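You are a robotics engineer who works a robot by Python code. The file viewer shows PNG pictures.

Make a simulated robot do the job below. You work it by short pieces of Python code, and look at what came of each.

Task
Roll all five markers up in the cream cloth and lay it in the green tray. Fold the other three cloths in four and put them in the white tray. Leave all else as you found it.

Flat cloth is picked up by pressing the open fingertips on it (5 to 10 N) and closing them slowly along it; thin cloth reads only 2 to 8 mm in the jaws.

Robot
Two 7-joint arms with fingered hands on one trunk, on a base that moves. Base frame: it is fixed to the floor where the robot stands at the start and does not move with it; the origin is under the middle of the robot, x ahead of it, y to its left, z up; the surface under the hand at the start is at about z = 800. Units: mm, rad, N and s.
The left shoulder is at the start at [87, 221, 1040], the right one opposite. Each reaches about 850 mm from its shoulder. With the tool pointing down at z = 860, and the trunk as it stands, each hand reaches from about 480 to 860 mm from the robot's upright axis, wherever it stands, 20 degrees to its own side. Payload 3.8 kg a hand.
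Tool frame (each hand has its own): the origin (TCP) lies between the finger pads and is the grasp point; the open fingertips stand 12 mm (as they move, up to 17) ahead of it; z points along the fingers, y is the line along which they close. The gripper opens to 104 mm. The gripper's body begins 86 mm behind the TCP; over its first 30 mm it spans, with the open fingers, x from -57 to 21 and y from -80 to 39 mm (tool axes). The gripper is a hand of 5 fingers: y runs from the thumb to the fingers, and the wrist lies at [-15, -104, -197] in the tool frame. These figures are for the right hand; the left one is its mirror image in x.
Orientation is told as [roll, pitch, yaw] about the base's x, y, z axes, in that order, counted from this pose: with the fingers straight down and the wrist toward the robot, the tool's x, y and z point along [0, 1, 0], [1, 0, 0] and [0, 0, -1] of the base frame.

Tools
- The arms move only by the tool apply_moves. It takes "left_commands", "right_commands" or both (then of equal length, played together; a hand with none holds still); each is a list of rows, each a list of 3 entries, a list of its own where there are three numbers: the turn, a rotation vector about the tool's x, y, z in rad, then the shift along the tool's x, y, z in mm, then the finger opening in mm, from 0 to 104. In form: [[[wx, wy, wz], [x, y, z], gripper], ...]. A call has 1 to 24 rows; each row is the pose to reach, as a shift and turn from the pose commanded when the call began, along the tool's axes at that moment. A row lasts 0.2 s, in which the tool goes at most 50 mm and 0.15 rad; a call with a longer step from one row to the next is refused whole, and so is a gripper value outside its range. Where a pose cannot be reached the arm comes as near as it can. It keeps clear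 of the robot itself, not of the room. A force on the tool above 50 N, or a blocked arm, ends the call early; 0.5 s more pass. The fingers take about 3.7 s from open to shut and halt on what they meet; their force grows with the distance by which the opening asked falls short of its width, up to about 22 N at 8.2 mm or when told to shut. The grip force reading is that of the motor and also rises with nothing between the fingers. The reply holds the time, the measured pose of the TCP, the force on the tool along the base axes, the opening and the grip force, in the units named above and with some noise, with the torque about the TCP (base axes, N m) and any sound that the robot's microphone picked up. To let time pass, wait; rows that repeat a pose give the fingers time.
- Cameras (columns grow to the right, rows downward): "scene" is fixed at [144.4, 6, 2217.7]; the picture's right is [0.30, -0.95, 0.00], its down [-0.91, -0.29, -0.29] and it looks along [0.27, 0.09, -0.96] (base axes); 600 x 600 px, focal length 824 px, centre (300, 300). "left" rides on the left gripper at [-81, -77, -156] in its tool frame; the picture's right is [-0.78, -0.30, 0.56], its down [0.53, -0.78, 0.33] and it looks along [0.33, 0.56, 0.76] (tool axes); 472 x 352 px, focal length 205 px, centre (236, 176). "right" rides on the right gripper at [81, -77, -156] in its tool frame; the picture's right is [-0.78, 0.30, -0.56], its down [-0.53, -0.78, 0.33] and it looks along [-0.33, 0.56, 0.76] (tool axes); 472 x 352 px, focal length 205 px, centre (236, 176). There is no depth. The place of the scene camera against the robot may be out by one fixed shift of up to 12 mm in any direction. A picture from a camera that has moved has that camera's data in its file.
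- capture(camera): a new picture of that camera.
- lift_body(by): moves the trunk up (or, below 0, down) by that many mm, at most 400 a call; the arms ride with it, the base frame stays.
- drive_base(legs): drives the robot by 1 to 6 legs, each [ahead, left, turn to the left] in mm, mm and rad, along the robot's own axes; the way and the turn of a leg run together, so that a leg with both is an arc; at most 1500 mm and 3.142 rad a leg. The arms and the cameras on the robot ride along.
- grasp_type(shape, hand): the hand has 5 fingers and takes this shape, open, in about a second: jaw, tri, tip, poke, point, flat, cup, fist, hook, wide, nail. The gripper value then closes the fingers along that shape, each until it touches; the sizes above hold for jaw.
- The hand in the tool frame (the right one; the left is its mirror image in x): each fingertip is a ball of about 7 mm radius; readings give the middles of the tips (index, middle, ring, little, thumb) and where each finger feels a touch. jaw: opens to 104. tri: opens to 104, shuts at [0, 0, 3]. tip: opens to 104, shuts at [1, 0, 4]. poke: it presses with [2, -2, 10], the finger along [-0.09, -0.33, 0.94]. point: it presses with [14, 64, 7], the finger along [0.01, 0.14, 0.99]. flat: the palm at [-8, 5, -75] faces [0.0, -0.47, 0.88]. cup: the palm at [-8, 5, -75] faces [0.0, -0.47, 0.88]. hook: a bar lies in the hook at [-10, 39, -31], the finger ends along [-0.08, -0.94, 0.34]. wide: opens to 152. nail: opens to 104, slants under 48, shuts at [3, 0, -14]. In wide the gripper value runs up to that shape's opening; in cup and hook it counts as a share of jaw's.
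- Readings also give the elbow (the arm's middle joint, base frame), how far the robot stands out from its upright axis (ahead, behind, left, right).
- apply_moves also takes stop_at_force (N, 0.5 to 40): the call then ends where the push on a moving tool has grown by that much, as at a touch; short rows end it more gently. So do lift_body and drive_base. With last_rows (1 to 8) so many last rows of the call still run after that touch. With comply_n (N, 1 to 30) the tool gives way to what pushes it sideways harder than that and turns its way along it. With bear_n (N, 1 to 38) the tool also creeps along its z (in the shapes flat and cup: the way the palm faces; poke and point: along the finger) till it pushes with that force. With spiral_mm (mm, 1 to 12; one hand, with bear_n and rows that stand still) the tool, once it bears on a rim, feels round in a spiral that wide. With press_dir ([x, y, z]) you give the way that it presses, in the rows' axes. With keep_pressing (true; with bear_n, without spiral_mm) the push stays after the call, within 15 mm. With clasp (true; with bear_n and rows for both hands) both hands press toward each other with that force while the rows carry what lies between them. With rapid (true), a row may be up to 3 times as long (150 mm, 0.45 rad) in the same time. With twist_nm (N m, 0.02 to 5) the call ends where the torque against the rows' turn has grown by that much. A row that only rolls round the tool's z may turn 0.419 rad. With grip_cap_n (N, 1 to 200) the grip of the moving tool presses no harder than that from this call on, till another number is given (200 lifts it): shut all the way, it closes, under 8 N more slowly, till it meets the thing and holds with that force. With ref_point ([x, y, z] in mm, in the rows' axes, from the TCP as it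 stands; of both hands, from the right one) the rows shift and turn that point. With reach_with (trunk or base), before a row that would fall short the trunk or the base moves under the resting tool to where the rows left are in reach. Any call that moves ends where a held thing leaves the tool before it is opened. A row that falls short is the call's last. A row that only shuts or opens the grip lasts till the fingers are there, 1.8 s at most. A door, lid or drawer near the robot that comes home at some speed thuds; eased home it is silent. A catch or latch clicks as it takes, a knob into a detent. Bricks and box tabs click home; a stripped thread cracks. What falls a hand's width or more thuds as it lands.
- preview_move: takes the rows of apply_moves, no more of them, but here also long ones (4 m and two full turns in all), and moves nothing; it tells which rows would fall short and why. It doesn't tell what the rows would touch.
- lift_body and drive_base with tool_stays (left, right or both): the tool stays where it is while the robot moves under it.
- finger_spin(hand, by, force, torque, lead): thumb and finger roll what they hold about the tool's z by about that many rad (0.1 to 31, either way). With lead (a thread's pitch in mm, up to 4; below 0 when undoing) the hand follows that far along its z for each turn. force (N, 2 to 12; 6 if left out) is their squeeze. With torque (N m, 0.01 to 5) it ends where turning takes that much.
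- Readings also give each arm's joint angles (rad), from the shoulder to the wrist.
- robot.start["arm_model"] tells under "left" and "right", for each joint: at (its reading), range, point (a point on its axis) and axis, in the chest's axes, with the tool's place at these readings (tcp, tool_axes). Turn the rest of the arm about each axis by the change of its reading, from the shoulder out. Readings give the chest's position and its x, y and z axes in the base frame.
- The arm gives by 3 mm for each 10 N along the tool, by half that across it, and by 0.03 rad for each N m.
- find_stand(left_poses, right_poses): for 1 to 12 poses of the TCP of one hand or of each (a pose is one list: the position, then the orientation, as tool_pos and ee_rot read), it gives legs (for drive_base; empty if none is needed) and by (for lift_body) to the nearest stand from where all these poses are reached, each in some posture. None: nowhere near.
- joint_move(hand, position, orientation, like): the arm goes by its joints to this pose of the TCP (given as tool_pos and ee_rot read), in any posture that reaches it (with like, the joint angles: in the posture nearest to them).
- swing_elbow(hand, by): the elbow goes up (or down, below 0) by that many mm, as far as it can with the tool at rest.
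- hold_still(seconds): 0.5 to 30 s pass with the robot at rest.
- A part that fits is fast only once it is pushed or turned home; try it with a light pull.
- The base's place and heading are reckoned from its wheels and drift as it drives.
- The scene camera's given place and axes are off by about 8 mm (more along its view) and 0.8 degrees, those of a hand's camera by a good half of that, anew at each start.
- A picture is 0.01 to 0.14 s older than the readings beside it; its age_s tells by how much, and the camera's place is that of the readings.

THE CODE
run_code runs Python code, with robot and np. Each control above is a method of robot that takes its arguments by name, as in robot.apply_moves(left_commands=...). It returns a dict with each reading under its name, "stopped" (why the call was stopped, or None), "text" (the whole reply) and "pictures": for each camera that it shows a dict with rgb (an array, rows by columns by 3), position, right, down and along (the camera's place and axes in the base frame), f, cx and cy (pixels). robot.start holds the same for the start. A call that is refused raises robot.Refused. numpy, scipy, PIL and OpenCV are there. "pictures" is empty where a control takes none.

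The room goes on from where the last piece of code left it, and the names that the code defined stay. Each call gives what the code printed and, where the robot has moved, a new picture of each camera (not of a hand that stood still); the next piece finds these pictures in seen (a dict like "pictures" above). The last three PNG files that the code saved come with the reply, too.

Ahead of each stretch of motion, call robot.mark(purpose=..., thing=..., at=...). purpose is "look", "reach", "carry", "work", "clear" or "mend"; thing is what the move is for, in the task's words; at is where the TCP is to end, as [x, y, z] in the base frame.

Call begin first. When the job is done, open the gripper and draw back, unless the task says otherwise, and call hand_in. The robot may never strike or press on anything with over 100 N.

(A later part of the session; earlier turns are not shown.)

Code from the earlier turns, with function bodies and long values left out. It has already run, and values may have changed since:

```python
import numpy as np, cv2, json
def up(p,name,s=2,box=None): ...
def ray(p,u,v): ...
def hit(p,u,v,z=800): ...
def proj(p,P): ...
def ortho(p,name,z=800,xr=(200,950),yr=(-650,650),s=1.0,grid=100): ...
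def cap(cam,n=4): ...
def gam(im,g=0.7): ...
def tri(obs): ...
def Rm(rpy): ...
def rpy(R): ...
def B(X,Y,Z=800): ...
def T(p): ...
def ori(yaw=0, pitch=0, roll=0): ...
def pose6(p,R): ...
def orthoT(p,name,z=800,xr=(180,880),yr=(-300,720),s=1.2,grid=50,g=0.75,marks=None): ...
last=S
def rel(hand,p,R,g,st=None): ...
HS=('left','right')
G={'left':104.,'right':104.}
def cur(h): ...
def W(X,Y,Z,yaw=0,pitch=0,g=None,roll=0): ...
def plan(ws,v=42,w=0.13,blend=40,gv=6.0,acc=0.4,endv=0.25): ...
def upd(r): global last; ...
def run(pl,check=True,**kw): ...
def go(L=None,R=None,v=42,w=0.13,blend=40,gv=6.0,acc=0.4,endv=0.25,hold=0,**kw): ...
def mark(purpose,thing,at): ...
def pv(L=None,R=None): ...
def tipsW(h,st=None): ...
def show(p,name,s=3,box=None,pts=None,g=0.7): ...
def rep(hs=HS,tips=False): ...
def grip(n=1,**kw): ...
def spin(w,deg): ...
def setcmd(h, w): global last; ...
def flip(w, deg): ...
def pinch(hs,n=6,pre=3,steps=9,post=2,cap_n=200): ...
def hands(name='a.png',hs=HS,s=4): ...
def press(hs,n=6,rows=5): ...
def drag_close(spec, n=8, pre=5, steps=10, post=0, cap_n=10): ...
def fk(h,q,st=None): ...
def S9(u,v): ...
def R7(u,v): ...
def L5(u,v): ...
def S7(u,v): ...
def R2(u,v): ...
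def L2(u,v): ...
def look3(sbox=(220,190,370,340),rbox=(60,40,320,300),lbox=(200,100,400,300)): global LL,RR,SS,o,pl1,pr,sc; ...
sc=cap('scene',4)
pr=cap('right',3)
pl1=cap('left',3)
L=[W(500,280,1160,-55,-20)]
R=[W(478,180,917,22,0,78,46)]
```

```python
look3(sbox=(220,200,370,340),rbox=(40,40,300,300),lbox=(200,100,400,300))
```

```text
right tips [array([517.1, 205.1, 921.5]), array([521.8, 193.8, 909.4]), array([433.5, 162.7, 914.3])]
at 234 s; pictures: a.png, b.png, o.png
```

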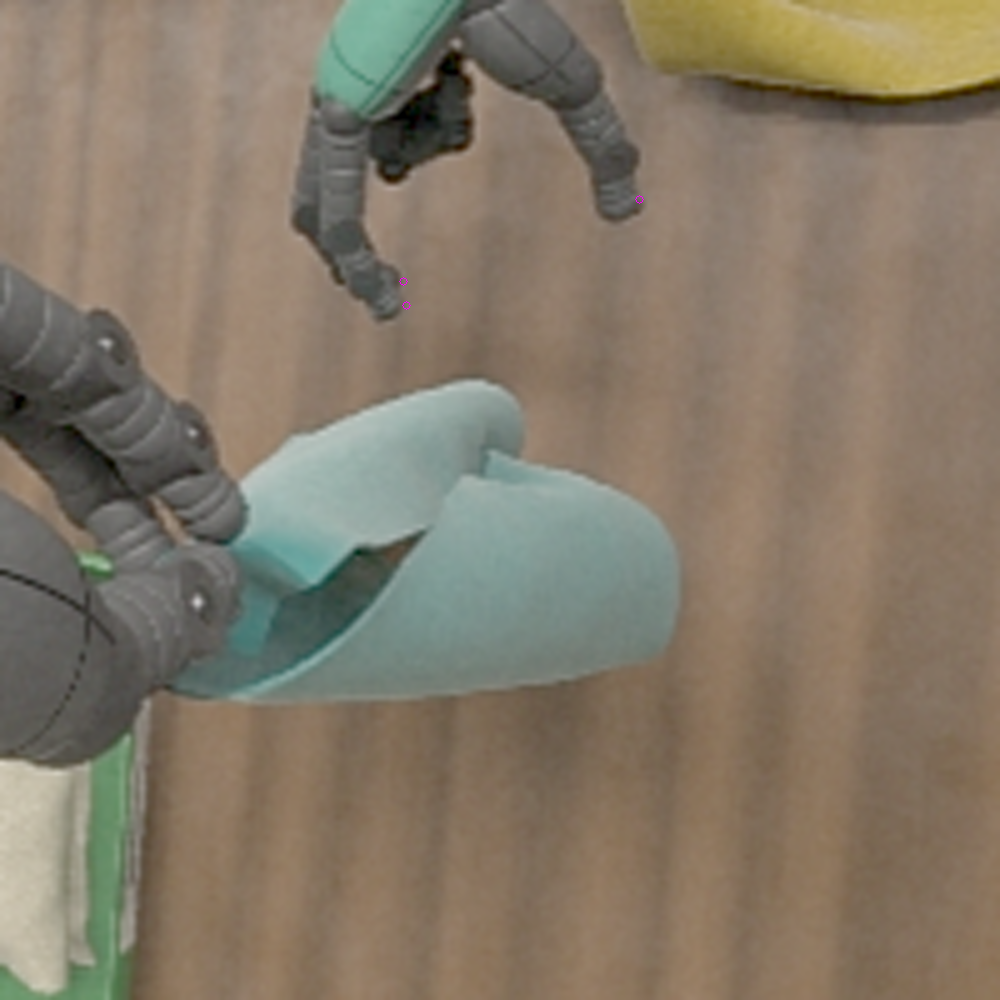

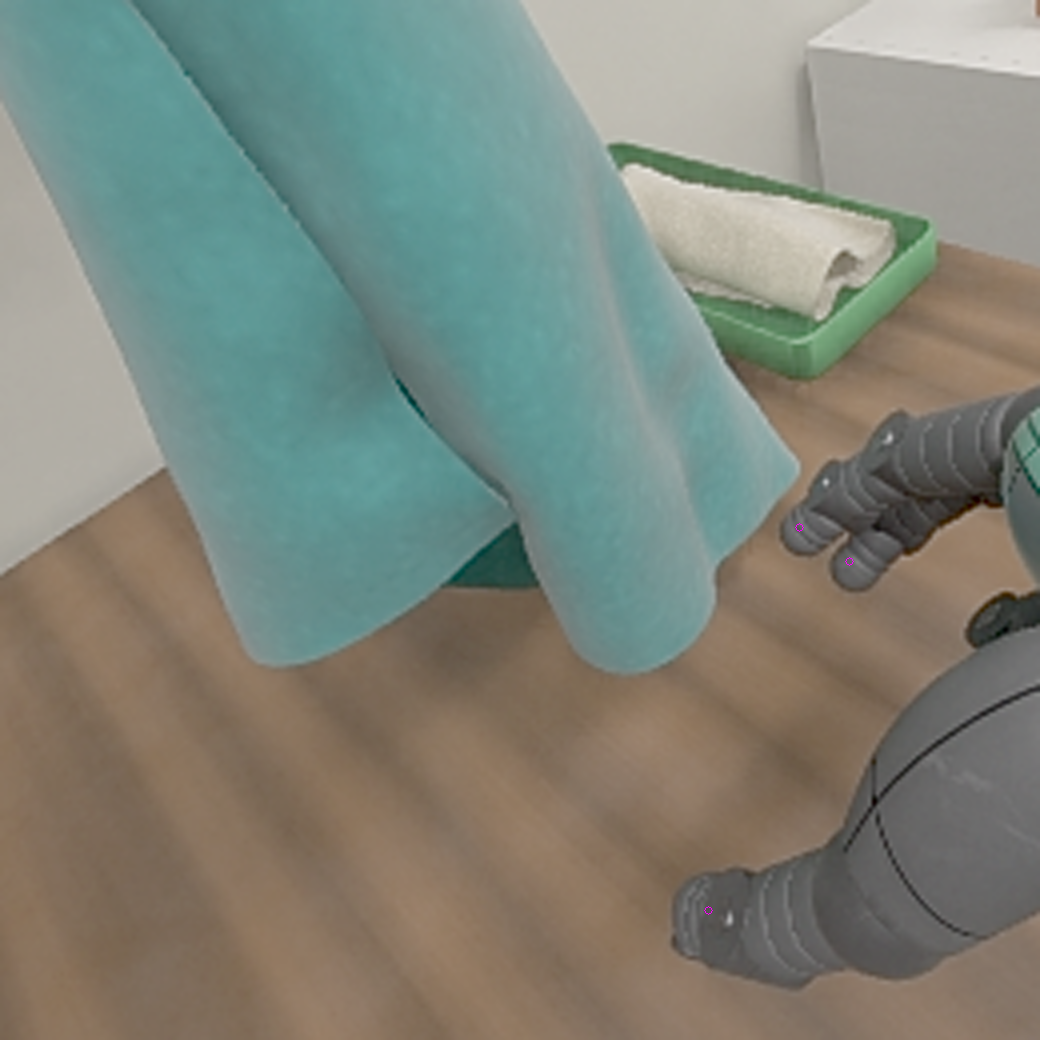

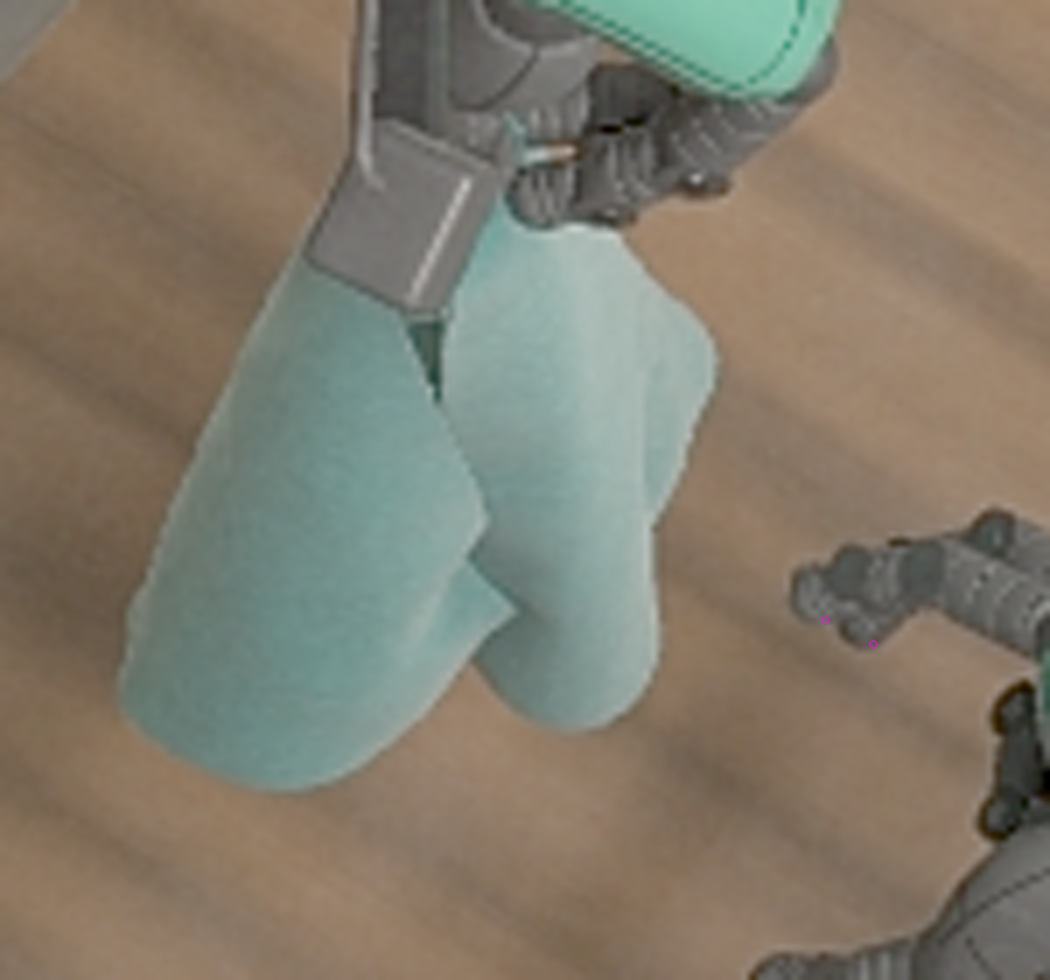

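```python
def tt(obs,name=''):
    X,e=tri(obs); print(name,T(X),e); return T(X)
D=tt([SS(516,610),RR(516,508),LL(488,452)],'D')
tt([SS(516,610),RR(516,508)],'D sr'); tt([LL(488,452),RR(516,508)],'D lr')
tt([SS(270,790),RR(275,665),LL(670,560)],'near lobe')
tt([SS(575,730),RR(630,672),LL(505,390)],'B lobe')
tt([SS(716,355),RR(798,465),LL(295,437)],'far lobe')
# tips as seen
tt([SS(815,598),RR(803,530),LL(385,300)],'index'); tt([SS(790,985),RR(705,912),LL(617,200)],'thumb')
```

```text
D [476.8 263.4 937.6] [array([1.2, 0.5]), array([ 1.9, -2. ]), array([1.7, 1.3])]
D sr [475.9 265.9 935.2] [array([-0.4,  0.6]), array([ 0.8, -0.9])]
D lr [476.6 261.6 938.7] [array([1.7, 0.4]), array([ 2.4, -2. ])]
near lobe [412.2 293.9 923. ] [array([-0.6,  0. ]), array([ 3.9, -3.7]), array([ 2.8, -0.4])]
B lobe [474.9 241.3 881.6] [array([3.4, 0.8]), array([ 2.5, -4. ]), array([3.5, 2.6])]
far lobe [580.2 268.1 857.8] [array([1.9, 1.6]), array([ 0.8, -1.4]), array([0.6, 1.9])]
index [522.6 206.8 918.4] [array([2.2, 0.6]), array([ 1.6, -2.7]), array([2., 2.])]
thumb [437.5 164.1 916.5] [array([1. , 1.3]), array([ 2.2, -6.5]), array([2.2, 0.4])]
at 234 s; pictures: none, as the robot has not moved
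```

```python
Rr=ori(22,0,46)
def WI(X,Y,Z,g,Rr=Rr,tip=None):
    tip=np.array([8.7,g/2+7,4.7]) if tip is None else np.array(tip)
    return (B(X,Y,Z)-Rr@tip,Rr,g)
R=[WI(462,222,914,60),WI(434,243,911,50),WI(457,292,911,50)]
pv(R=R)
mark('reach','teal cloth',R[-1][0])
go(R=R,v=18,blend=14)
rep()
```

```text
every row is in reach
left T [ 500.8  280.1 1159.9] roll,pitch,yaw [  0.  -20.2 -54.8] w 4.5 gf 12.1 F [-0.3 -0.2  0.1] elb [ 212.8  375.4 1224.1]
right T [431.2 272.5 907.5] roll,pitch,yaw [45.7 -0.1 21.8] w 49.8 gf 0.2 F [-1.6 -1.8  0.4] elb [ 341.6 -218.3 1131.8]
at 237 s; pictures: scene, right
```

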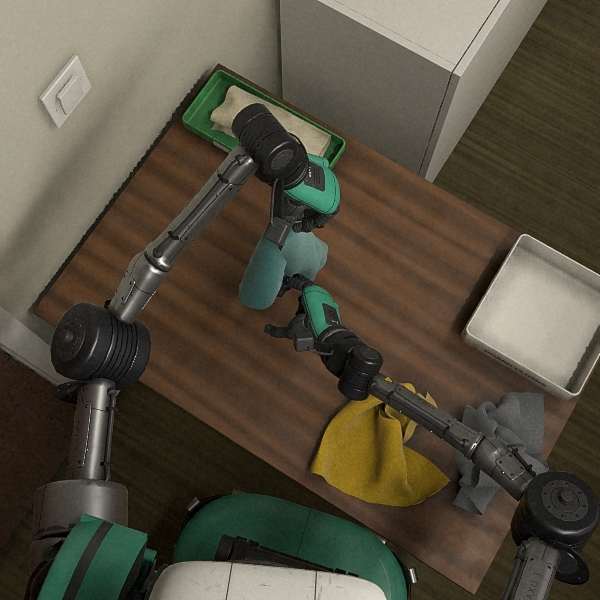

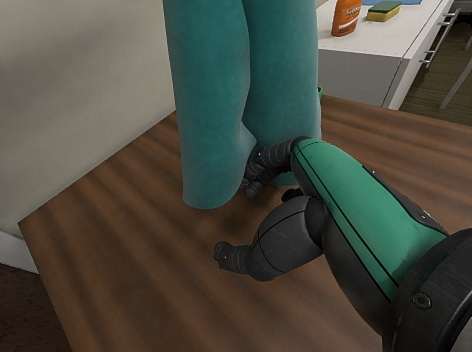

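```python
look3(sbox=(220,200,370,340),rbox=(100,60,360,320),lbox=(200,100,400,300))
```

```text
right tips [array([457.4, 292.4, 910.9]), array([461.3, 281.7, 899.1]), array([399.8, 262.1, 905.5])]
at 237 s; pictures: a.png, b.png, o.png
```

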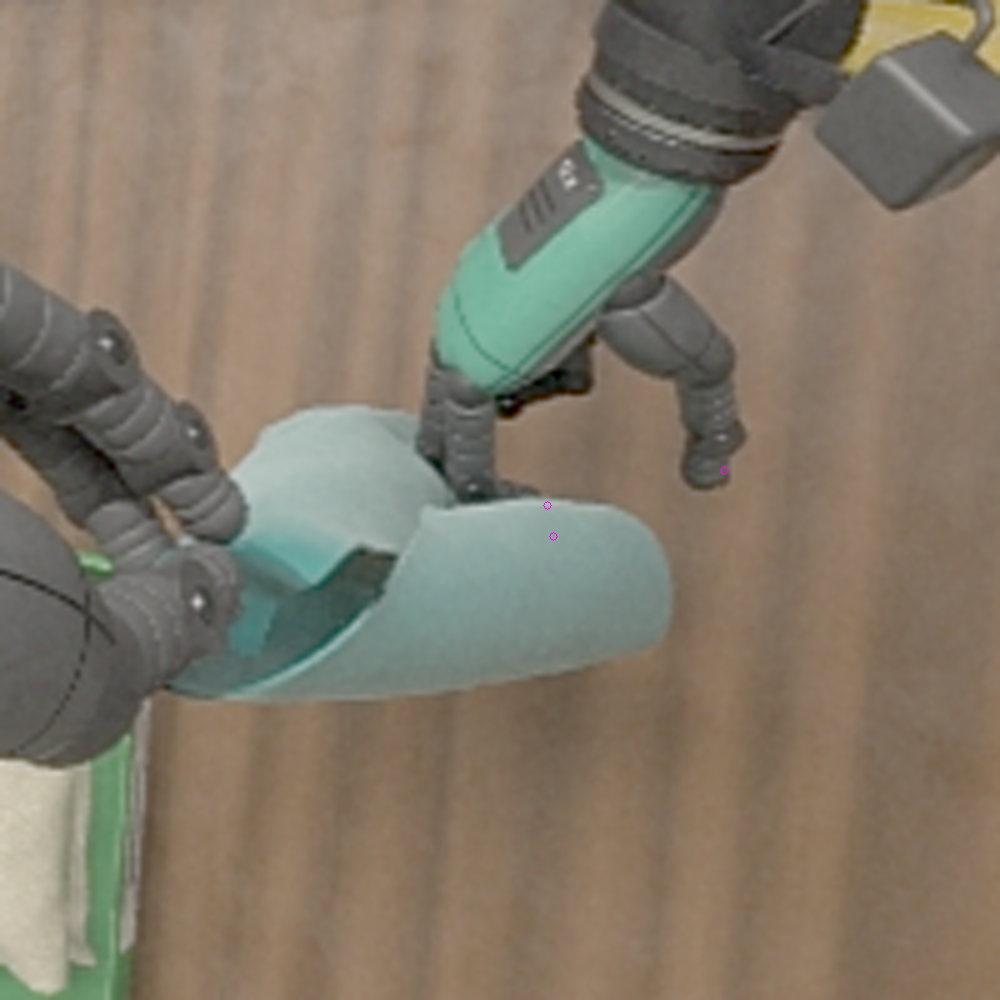

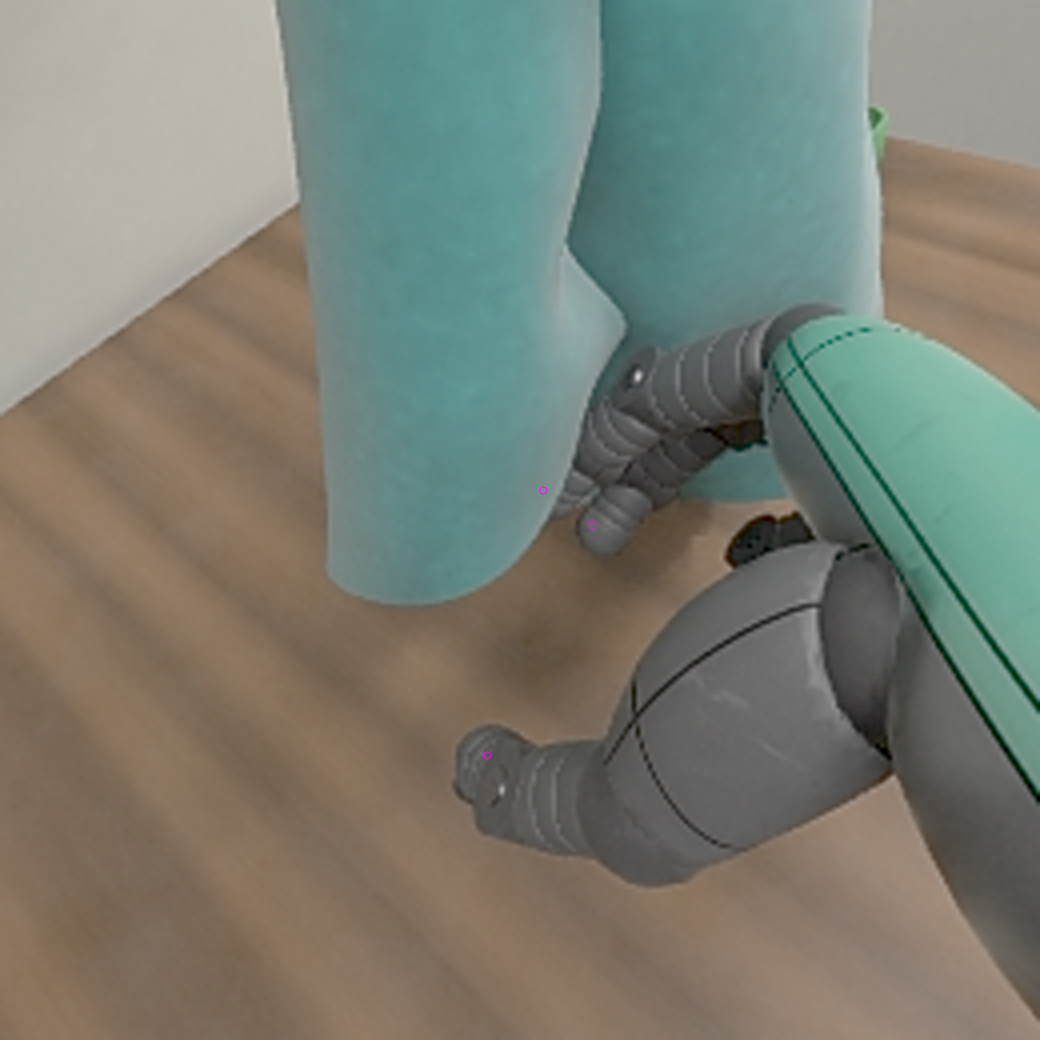

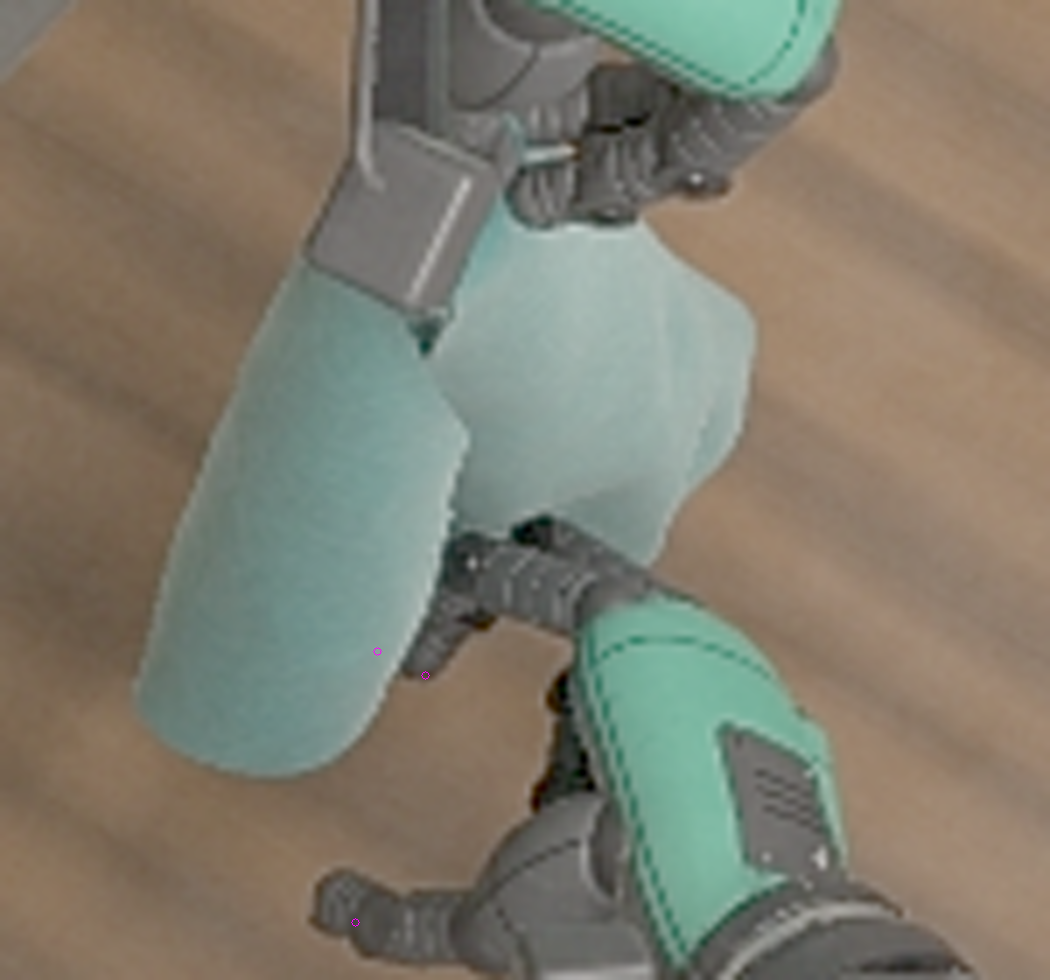

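```python
for z in (930,940,950):
    print(z,'D',T(hit(*RR(627,325),z)),'e1',T(hit(*RR(590,410),z-5)),'e2',T(hit(*RR(550,520),z-10)),'e3',T(hit(*RR(420,603),z-15)))
    print('   scene',T(hit(*SS(452,530),z)),T(hit(*SS(425,620),z-5)),T(hit(*SS(385,700),z-10)),T(hit(*SS(280,775),z-15)))
    print('   left',T(hit(*LL(455,505),z)),T(hit(*LL(520,498),z-5)),T(hit(*LL(600,503),z-10)),T(hit(*LL(665,570),z-15)))
tt([RR(638,375),SS(472,562),LL(472,488)],'PIP screw')
tt([RR(604,530),SS(415,662)],'middle tip')
```

```text
930 D [501.3 295.7 930. ] e1 [476.2 289.5 925. ] e2 [447.4 280.2 920. ] e3 [415.4 294.2 915. ]
   scene [487.2 290.  930. ] [466.4 284.4 925. ] [446.1 282.8 920. ] [418.7 294.7 915. ]
   left [492.  282.6 930. ] [468.9 277.9 925. ] [441.  277.3 920. ] [417.9 299.9 915. ]
940 D [492.8 288.6 940. ] e1 [469.7 283.1 935. ] e2 [443.  274.6 930. ] e3 [413.2 287.8 925. ]
   scene [484.5 288.1 940. ] [463.9 282.6 935. ] [443.7 280.9 930. ] [416.5 292.8 925. ]
   left [490.3 281.8 940. ] [467.8 277.2 935. ] [440.6 276.6 930. ] [418.1 298.7 925. ]
950 D [484.4 281.4 950. ] e1 [463.2 276.6 945. ] e2 [438.6 268.9 940. ] e3 [410.9 281.4 935. ]
   scene [481.8 286.1 950. ] [461.3 280.7 945. ] [441.3 279.1 940. ] [414.4 290.9 935. ]
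   left [488.7 280.9 950. ] [466.7 276.5 945. ] [440.2 275.9 940. ] [418.2 297.4 935. ]
PIP screw [482.6 277.8 938. ] [array([ 0.6, -0.3]), array([ 1.9, -0.1]), array([1.1, 1.6])]
middle tip [468.7 287.9 881.2] [array([-1.5,  0.5]), array([ 1. , -0.4])]
at 237 s; pictures: none, as the robot has not moved
```

```python
R=[WI(476,293,901,50),WI(480,306,906,50)]
mark('reach','teal cloth',R[-1][0])
go(R=R,v=14,blend=8)
rep()
```

```text
left T [ 500.7  280.1 1160. ] roll,pitch,yaw [  0.  -20.2 -54.8] w 4.5 gf 11.8 F [-0.2 -0.1  0.1] elb [ 212.8  375.4 1224.1]
right T [453.6 285.1 903.2] roll,pitch,yaw [46.3  0.  22. ] w 49.8 gf 0.0 F [-1.4 -1.8  0. ] elb [ 343.8 -199.3 1137.9]
at 239 s; pictures: scene, right
```

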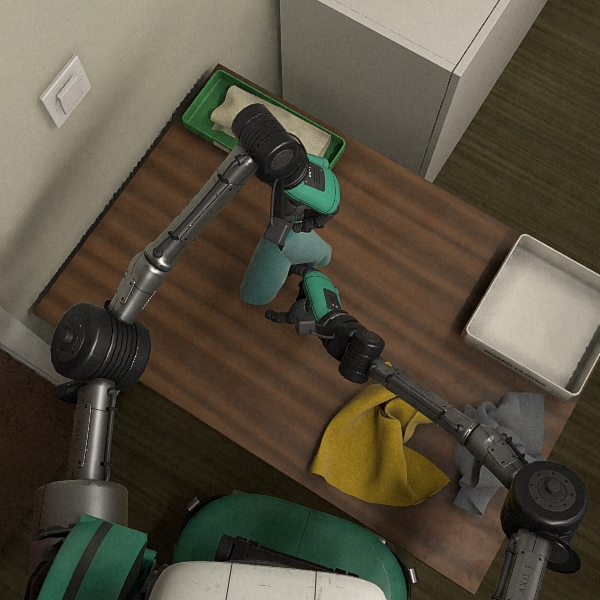

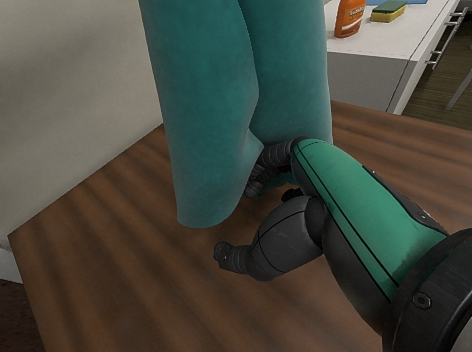

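```python
look3(sbox=(220,200,370,340),rbox=(100,60,360,320),lbox=(200,100,400,300))
```

```text
right tips [array([479.7, 305.1, 906.8]), array([483.7, 294.5, 894.8]), array([422.2, 274.6, 901.2])]
at 239 s; pictures: a.png, b.png, o.png
```

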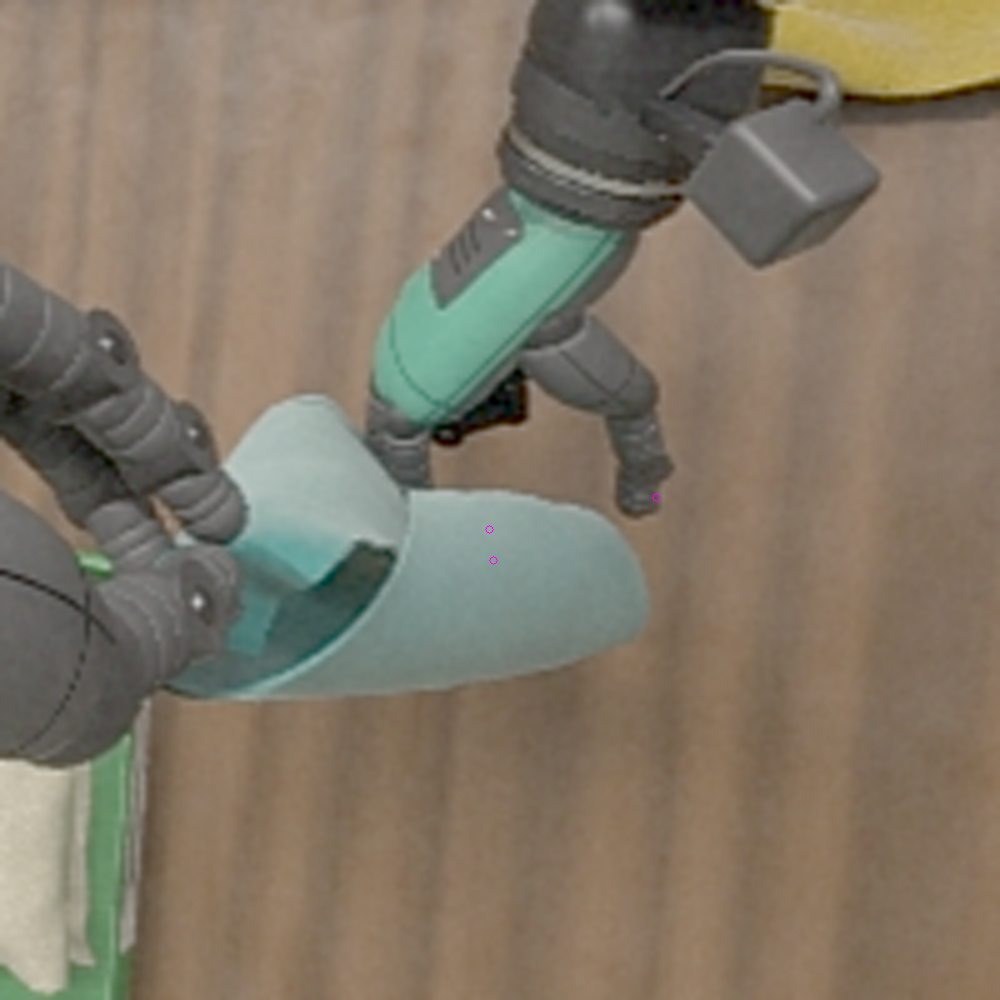

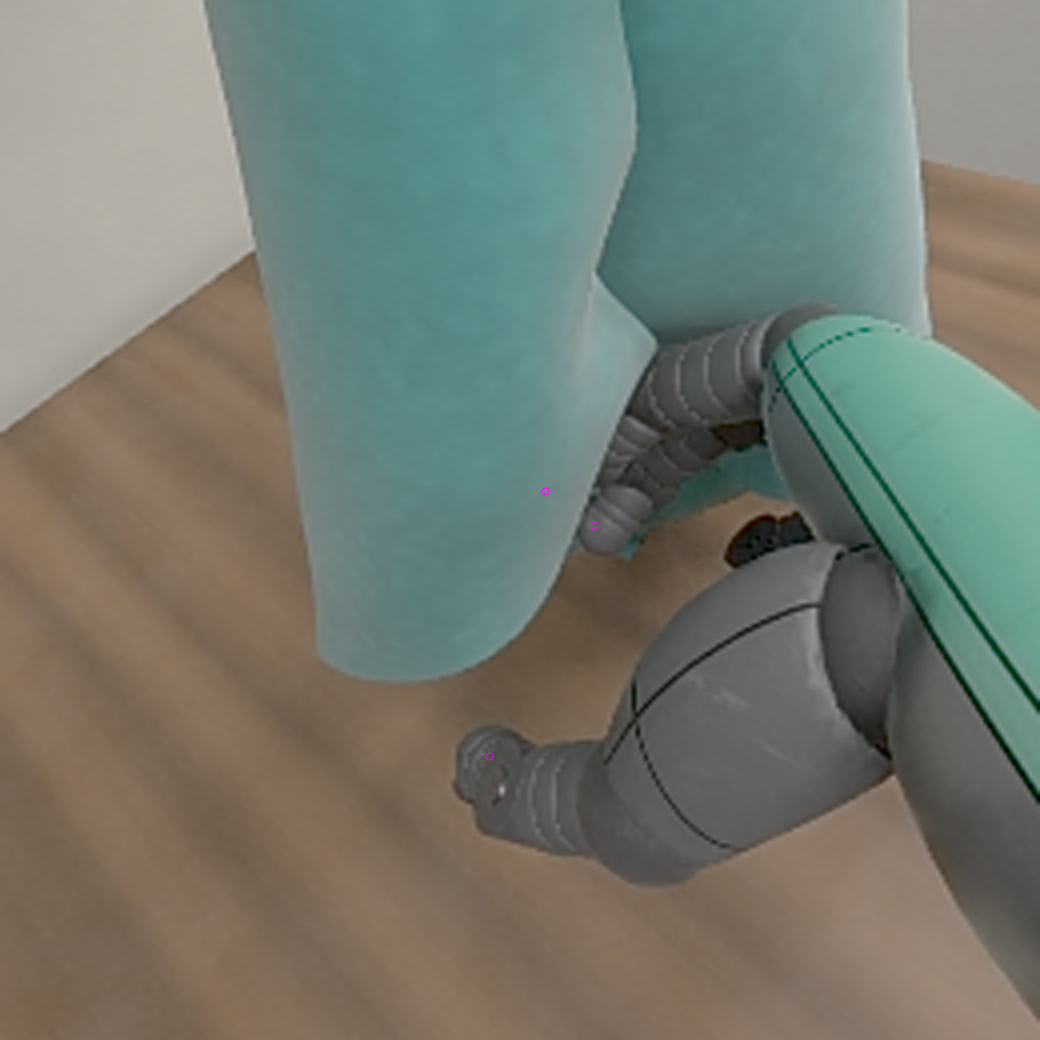

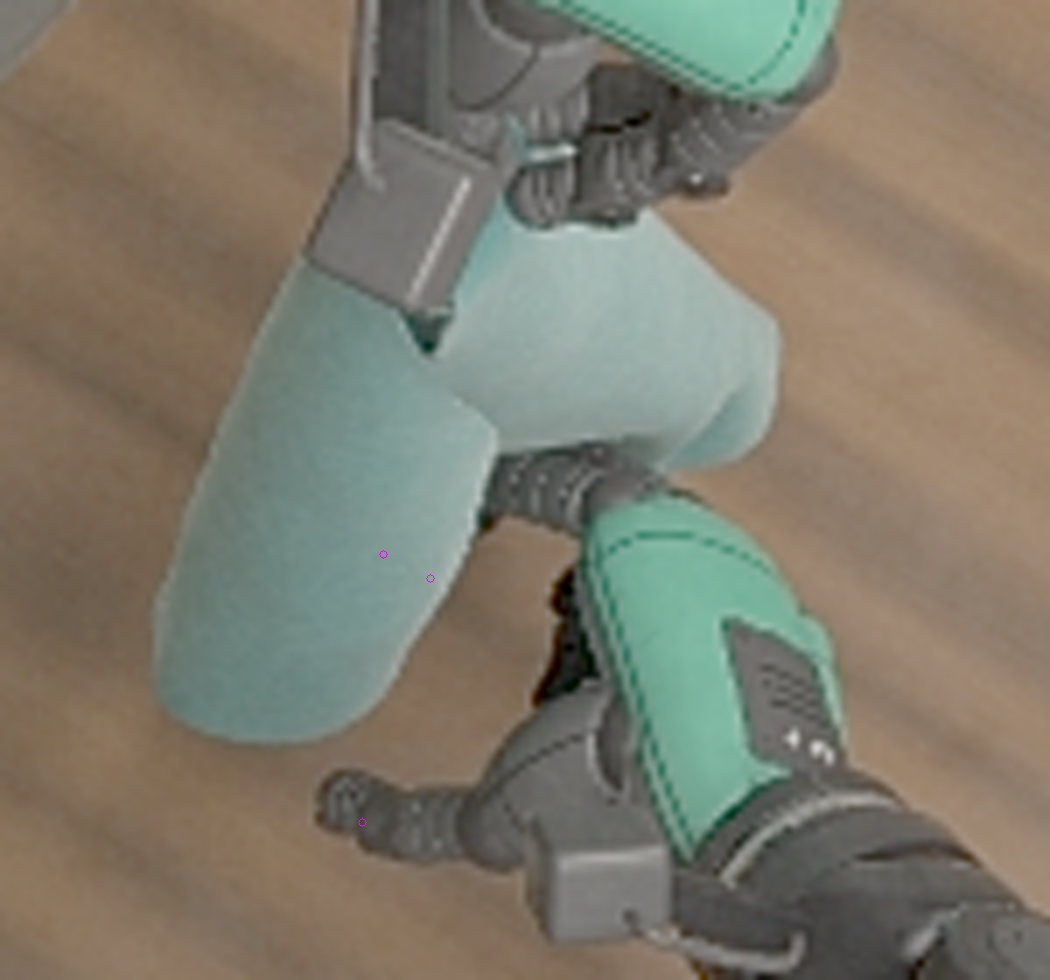

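```python
for z in (930,940,950):
    print(z,'D',T(hit(*RR(657,345),z)),'e1',T(hit(*RR(618,430),z-5)),'e2',T(hit(*RR(560,570),z-10)),'e3',T(hit(*RR(410,682),z-15)))
    print('   scene',T(hit(*SS(490,480),z)),T(hit(*SS(460,560),z-5)),T(hit(*SS(400,665),z-10)),T(hit(*SS(270,742),z-15)))
    print('   left',T(hit(*LL(408,490),z)),T(hit(*LL(480,490),z-5)),T(hit(*LL(570,503),z-10)),T(hit(*LL(640,570),z-15)))
print(T(pr['position']),T(pl1['position']),T(sc['position']))
print(last['right_joints'] if 'right_joints' in last else [k for k in last])
```

```text
930 D [517.6 295.4 930. ] e1 [494.  290.5 925. ] e2 [458.8 280.8 920. ] e3 [422. 293. 915.]
   scene [502.5 289.  930. ] [483.3 285.4 925. ] [455.2 284.4 920. ] [424.2 301.1 915. ]
   left [510.4 278.6 930. ] [483.8 276.4 925. ] [451.4 278.4 920. ] [426.2 301.  915. ]
940 D [509.3 288.8 940. ] e1 [487.6 284.5 935. ] e2 [455.1 275.7 930. ] e3 [420.8 287.3 925. ]
   scene [499.6 287.1 940. ] [480.6 283.5 935. ] [452.7 282.5 930. ] [422.  299.1 925. ]
   left [508.2 277.9 940. ] [482.3 275.7 935. ] [450.8 277.7 930. ] [426.2 299.8 925. ]
950 D [501.1 282.2 950. ] e1 [481.3 278.5 945. ] e2 [451.3 270.5 940. ] e3 [419.5 281.5 935. ]
   scene [496.8 285.2 950. ] [477.9 281.6 945. ] [450.3 280.7 940. ] [419.8 297.1 935. ]
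   left [506.1 277.1 950. ] [480.8 275.  945. ] [450.1 277.  940. ] [426.1 298.5 935. ]
[ 402.6  204.  1069.3] [ 424.   248.4 1333.2] [ 138.3   42.  2217.7]
['stopped', 'text', 'clock', 'left_tool_pos', 'left_ee_rot', 'left_contact_force', 'left_ft_torque', 'left_gripper_width', 'left_grip_force', 'left_shape', 'left_fingertips', 'left_joint angles', 'left_elbow', 'right_tool_pos', 'right_ee_rot', 'right_contact_force', 'right_ft_torque', 'right_gripper_width', 'right_grip_force', 'right_shape', 'right_fingertips', 'right_joint angles', 'right_elbow', "right joints allow a turn about the tool's z of", 'trunk travel left (down, up)', 'robot x, y, heading', 'stands out', 'chest position', 'chest axes', 'pictures']
at 239 s; pictures: none, as the robot has not moved
```

```python
R=[WI(484,306,930,50),WI(484,306,961,44)]
mark('reach','teal cloth',R[-1][0])
go(R=R,v=14,blend=8)
rep()
look3(sbox=(220,200,370,340),rbox=(100,60,360,320),lbox=(200,100,400,300))
```

```text
left T [ 500.8  279.9 1159.8] roll,pitch,yaw [  0.  -20.2 -54.8] w 4.5 gf 12.0 F [-0.3 -0.2  0.2] elb [ 212.9  375.2 1225.1]
right T [461.  286.7 957.9] roll,pitch,yaw [46.3 -0.  21.9] w 44.7 gf 0.1 F [-1.4 -1.6 -0.3] elb [ 357.8 -204.9 1175.1]
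right tips [array([484.6, 305.9, 962. ]), array([489.8, 293.9, 949.3]), array([432.5, 276.6, 956.2])]
at 241 s; pictures: scene, right, a.png, b.png, o.png
```

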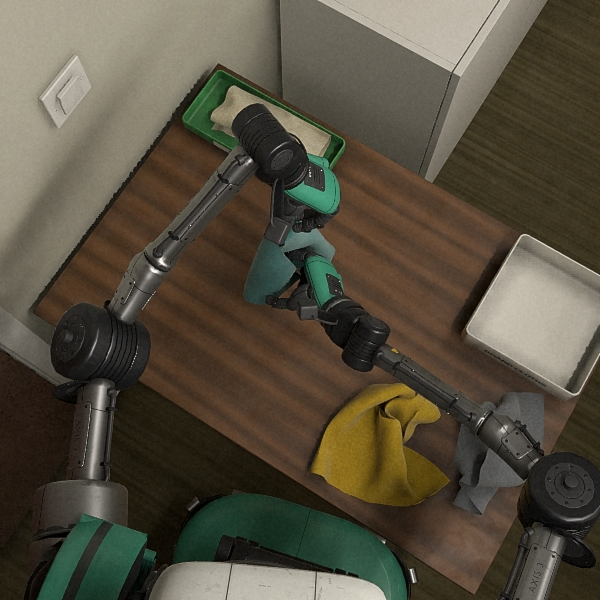

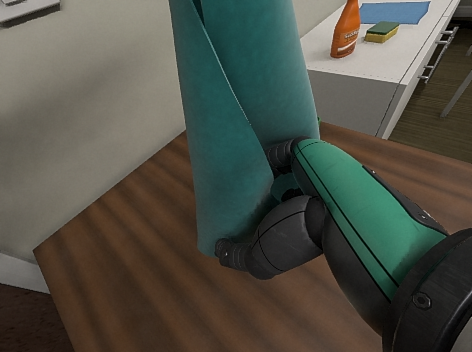

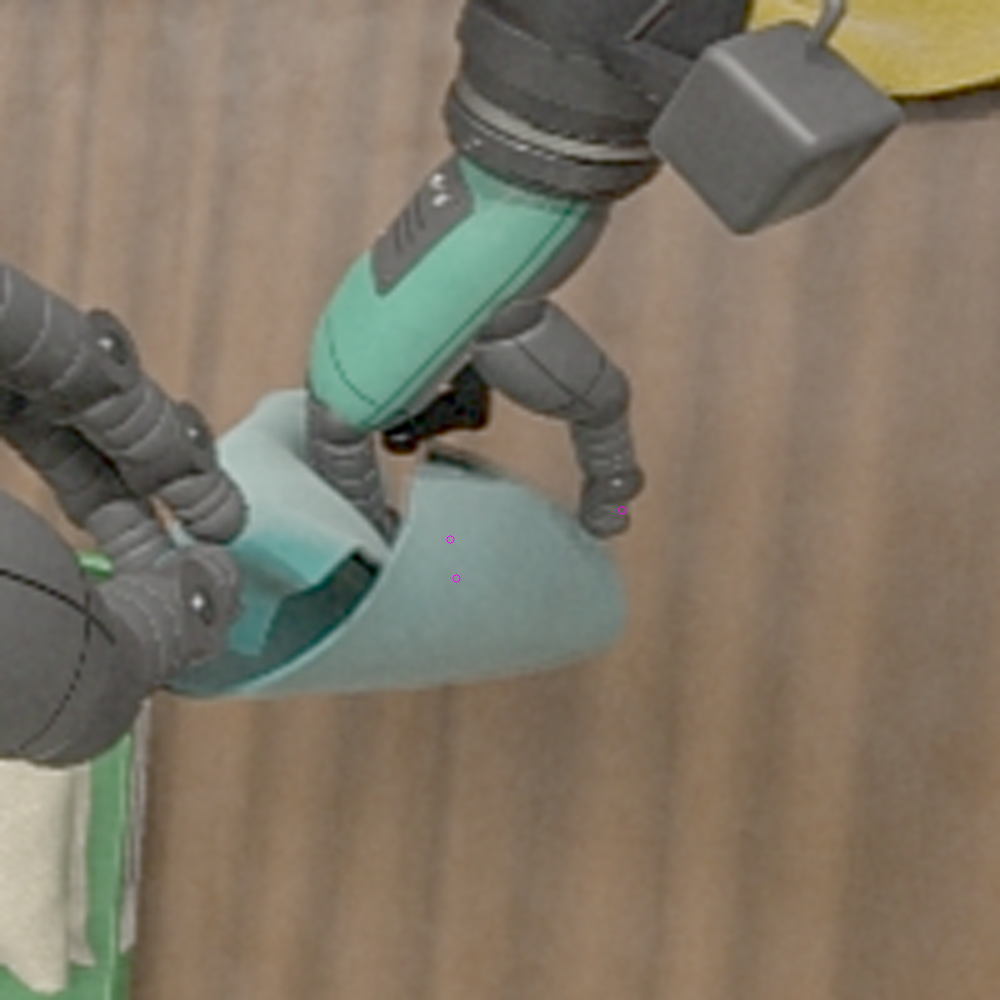

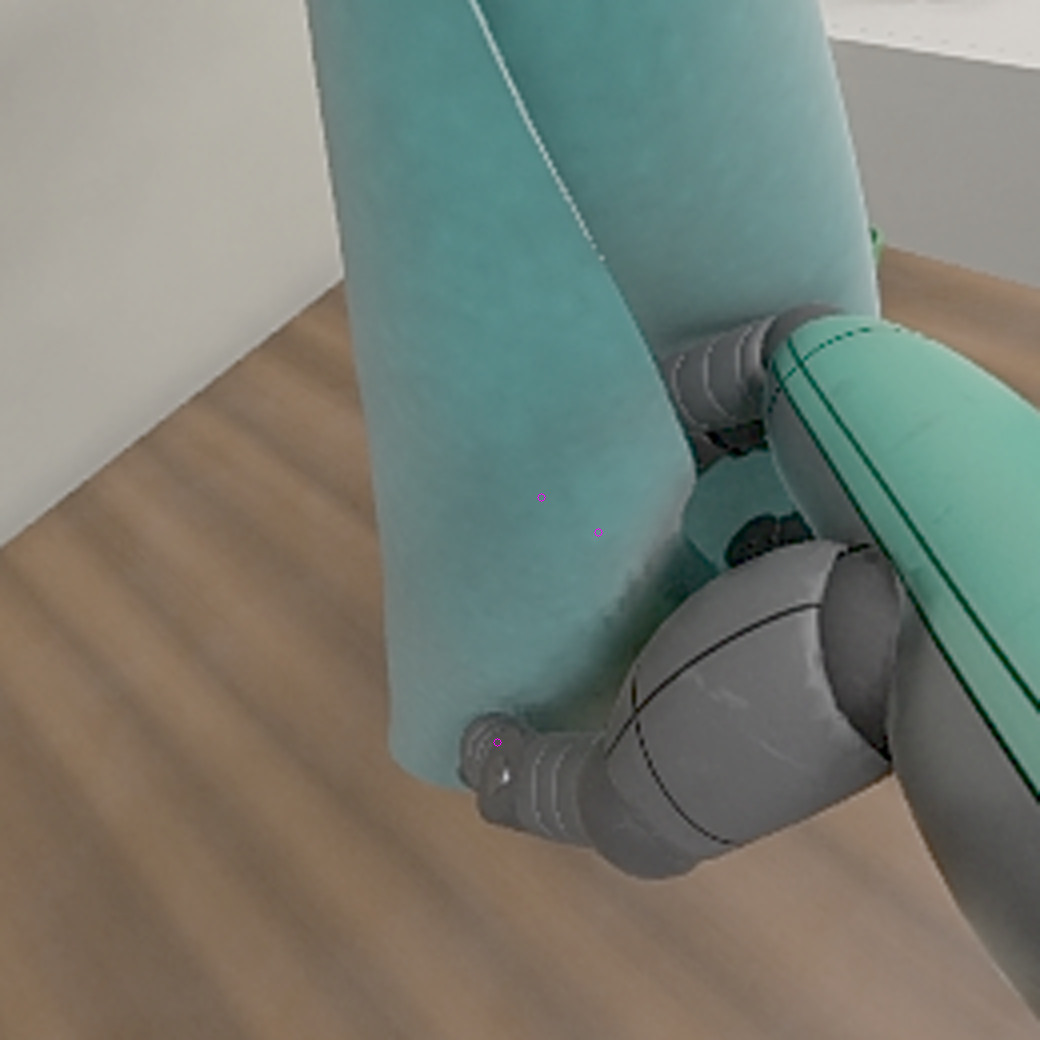

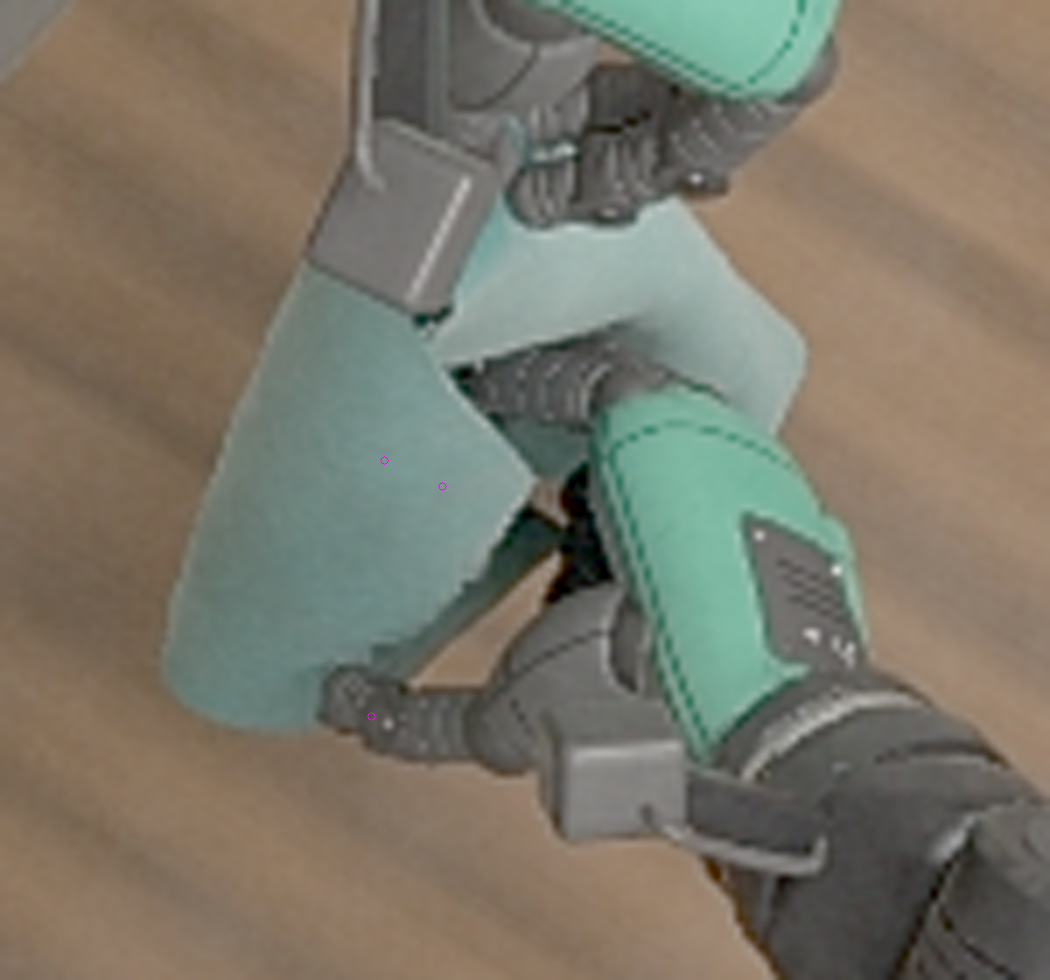

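```python
tt([SS(535,482),RR(697,472),LL(415,472)],'bump')
tt([SS(524,505),RR(682,528),LL(428,465)],'dent')
for z in (920,935,950,965):
    print(z,T(hit(*SS(563,535),z)),T(hit(*LL(430,450),z)), T(hit(*RR(722,572),z)))
for z in (920,935,950):
    print(z,'bottom edge',T(hit(*SS(480,615),z)),T(hit(*SS(410,675),z)),T(hit(*LL(510,480),z)),T(hit(*LL(570,515),z)))
```

```text
bump [494.7 268.2 986.2] [array([ 1.7, -1.2]), array([-2.2,  0.6]), array([1. , 0.1])]
dent [492.7 269.1 968.9] [array([ 2.2, -0.3]), array([ 0.3, -0.6]), array([1.6, 1.7])]
920 [502.8 269.  920. ] [504.7 262.7 920. ] [511.6 271.4 920. ]
935 [498.6 266.3 935. ] [501.8 262.2 935. ] [504.1 266.5 935. ]
950 [494.4 263.7 950. ] [498.9 261.7 950. ] [496.6 261.7 950. ]
965 [490.2 261.1 965. ] [495.9 261.2 965. ] [489.2 256.9 965. ]
920 bottom edge [475.6 275.  920. ] [454.4 281.1 920. ] [473.6 271.8 920. ] [451.2 283.  920. ]
935 bottom edge [471.7 272.3 935. ] [450.7 278.3 935. ] [471.8 271.  935. ] [450.2 281.7 935. ]
950 bottom edge [467.8 269.6 950. ] [447.  275.6 950. ] [470.  270.1 950. ] [449.3 280.4 950. ]
at 241 s; pictures: none, as the robot has not moved
```

```python
mark('reach','teal cloth',B(464,268,965))
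p0,R0_=cur('right'); p1=B(464,268,965)
rows=[]
for i in range(1,9):
    t=min(1,i/6); rows.append(rel('right',p0+(p1-p0)*(t*t*(3-2*t)),R0_,44*(1-i/8)))
rows+= [rows[-1]]*2
upd(robot.apply_moves(right_commands=rows,grip_cap_n=12)); G['right']=0
rep(HS,True)
look3(sbox=(220,200,370,340),rbox=(100,60,360,320),lbox=(200,100,400,300))
```

```text
left T [ 500.8  279.9 1159.9] roll,pitch,yaw [  0.  -20.2 -54.8] w 4.5 gf 11.9 F [-0.3 -0.3  0.1] elb [ 212.9  375.2 1225.1]
  tips [[-7.7, 9.5, 3.6], [8.2, 6.7, 2.6], [25.4, -3.8, -66.2], [36.9, -5.8, -71.1], [-1.9, -4.1, 0.9]] []
right T [463.8 268.3 965.1] roll,pitch,yaw [46.3 -0.  21.9] w 7.2 gf 12.0 F [-1.4 -1.6  0.2] elb [ 359.3 -223.1 1181.1]
  tips [[8.0, 7.2, 4.1], [-8.8, 7.0, 2.5], [-23.9, -5.6, -63.9], [-37.1, -5.4, -70.0], [1.0, -7.5, 0.7]] []
right tips [array([467.3, 278.8, 968.1]), array([471.9, 266.9, 957. ]), array([456.4, 266.6, 965.3])]
at 244 s; pictures: scene, right, a.png, b.png, o.png
```

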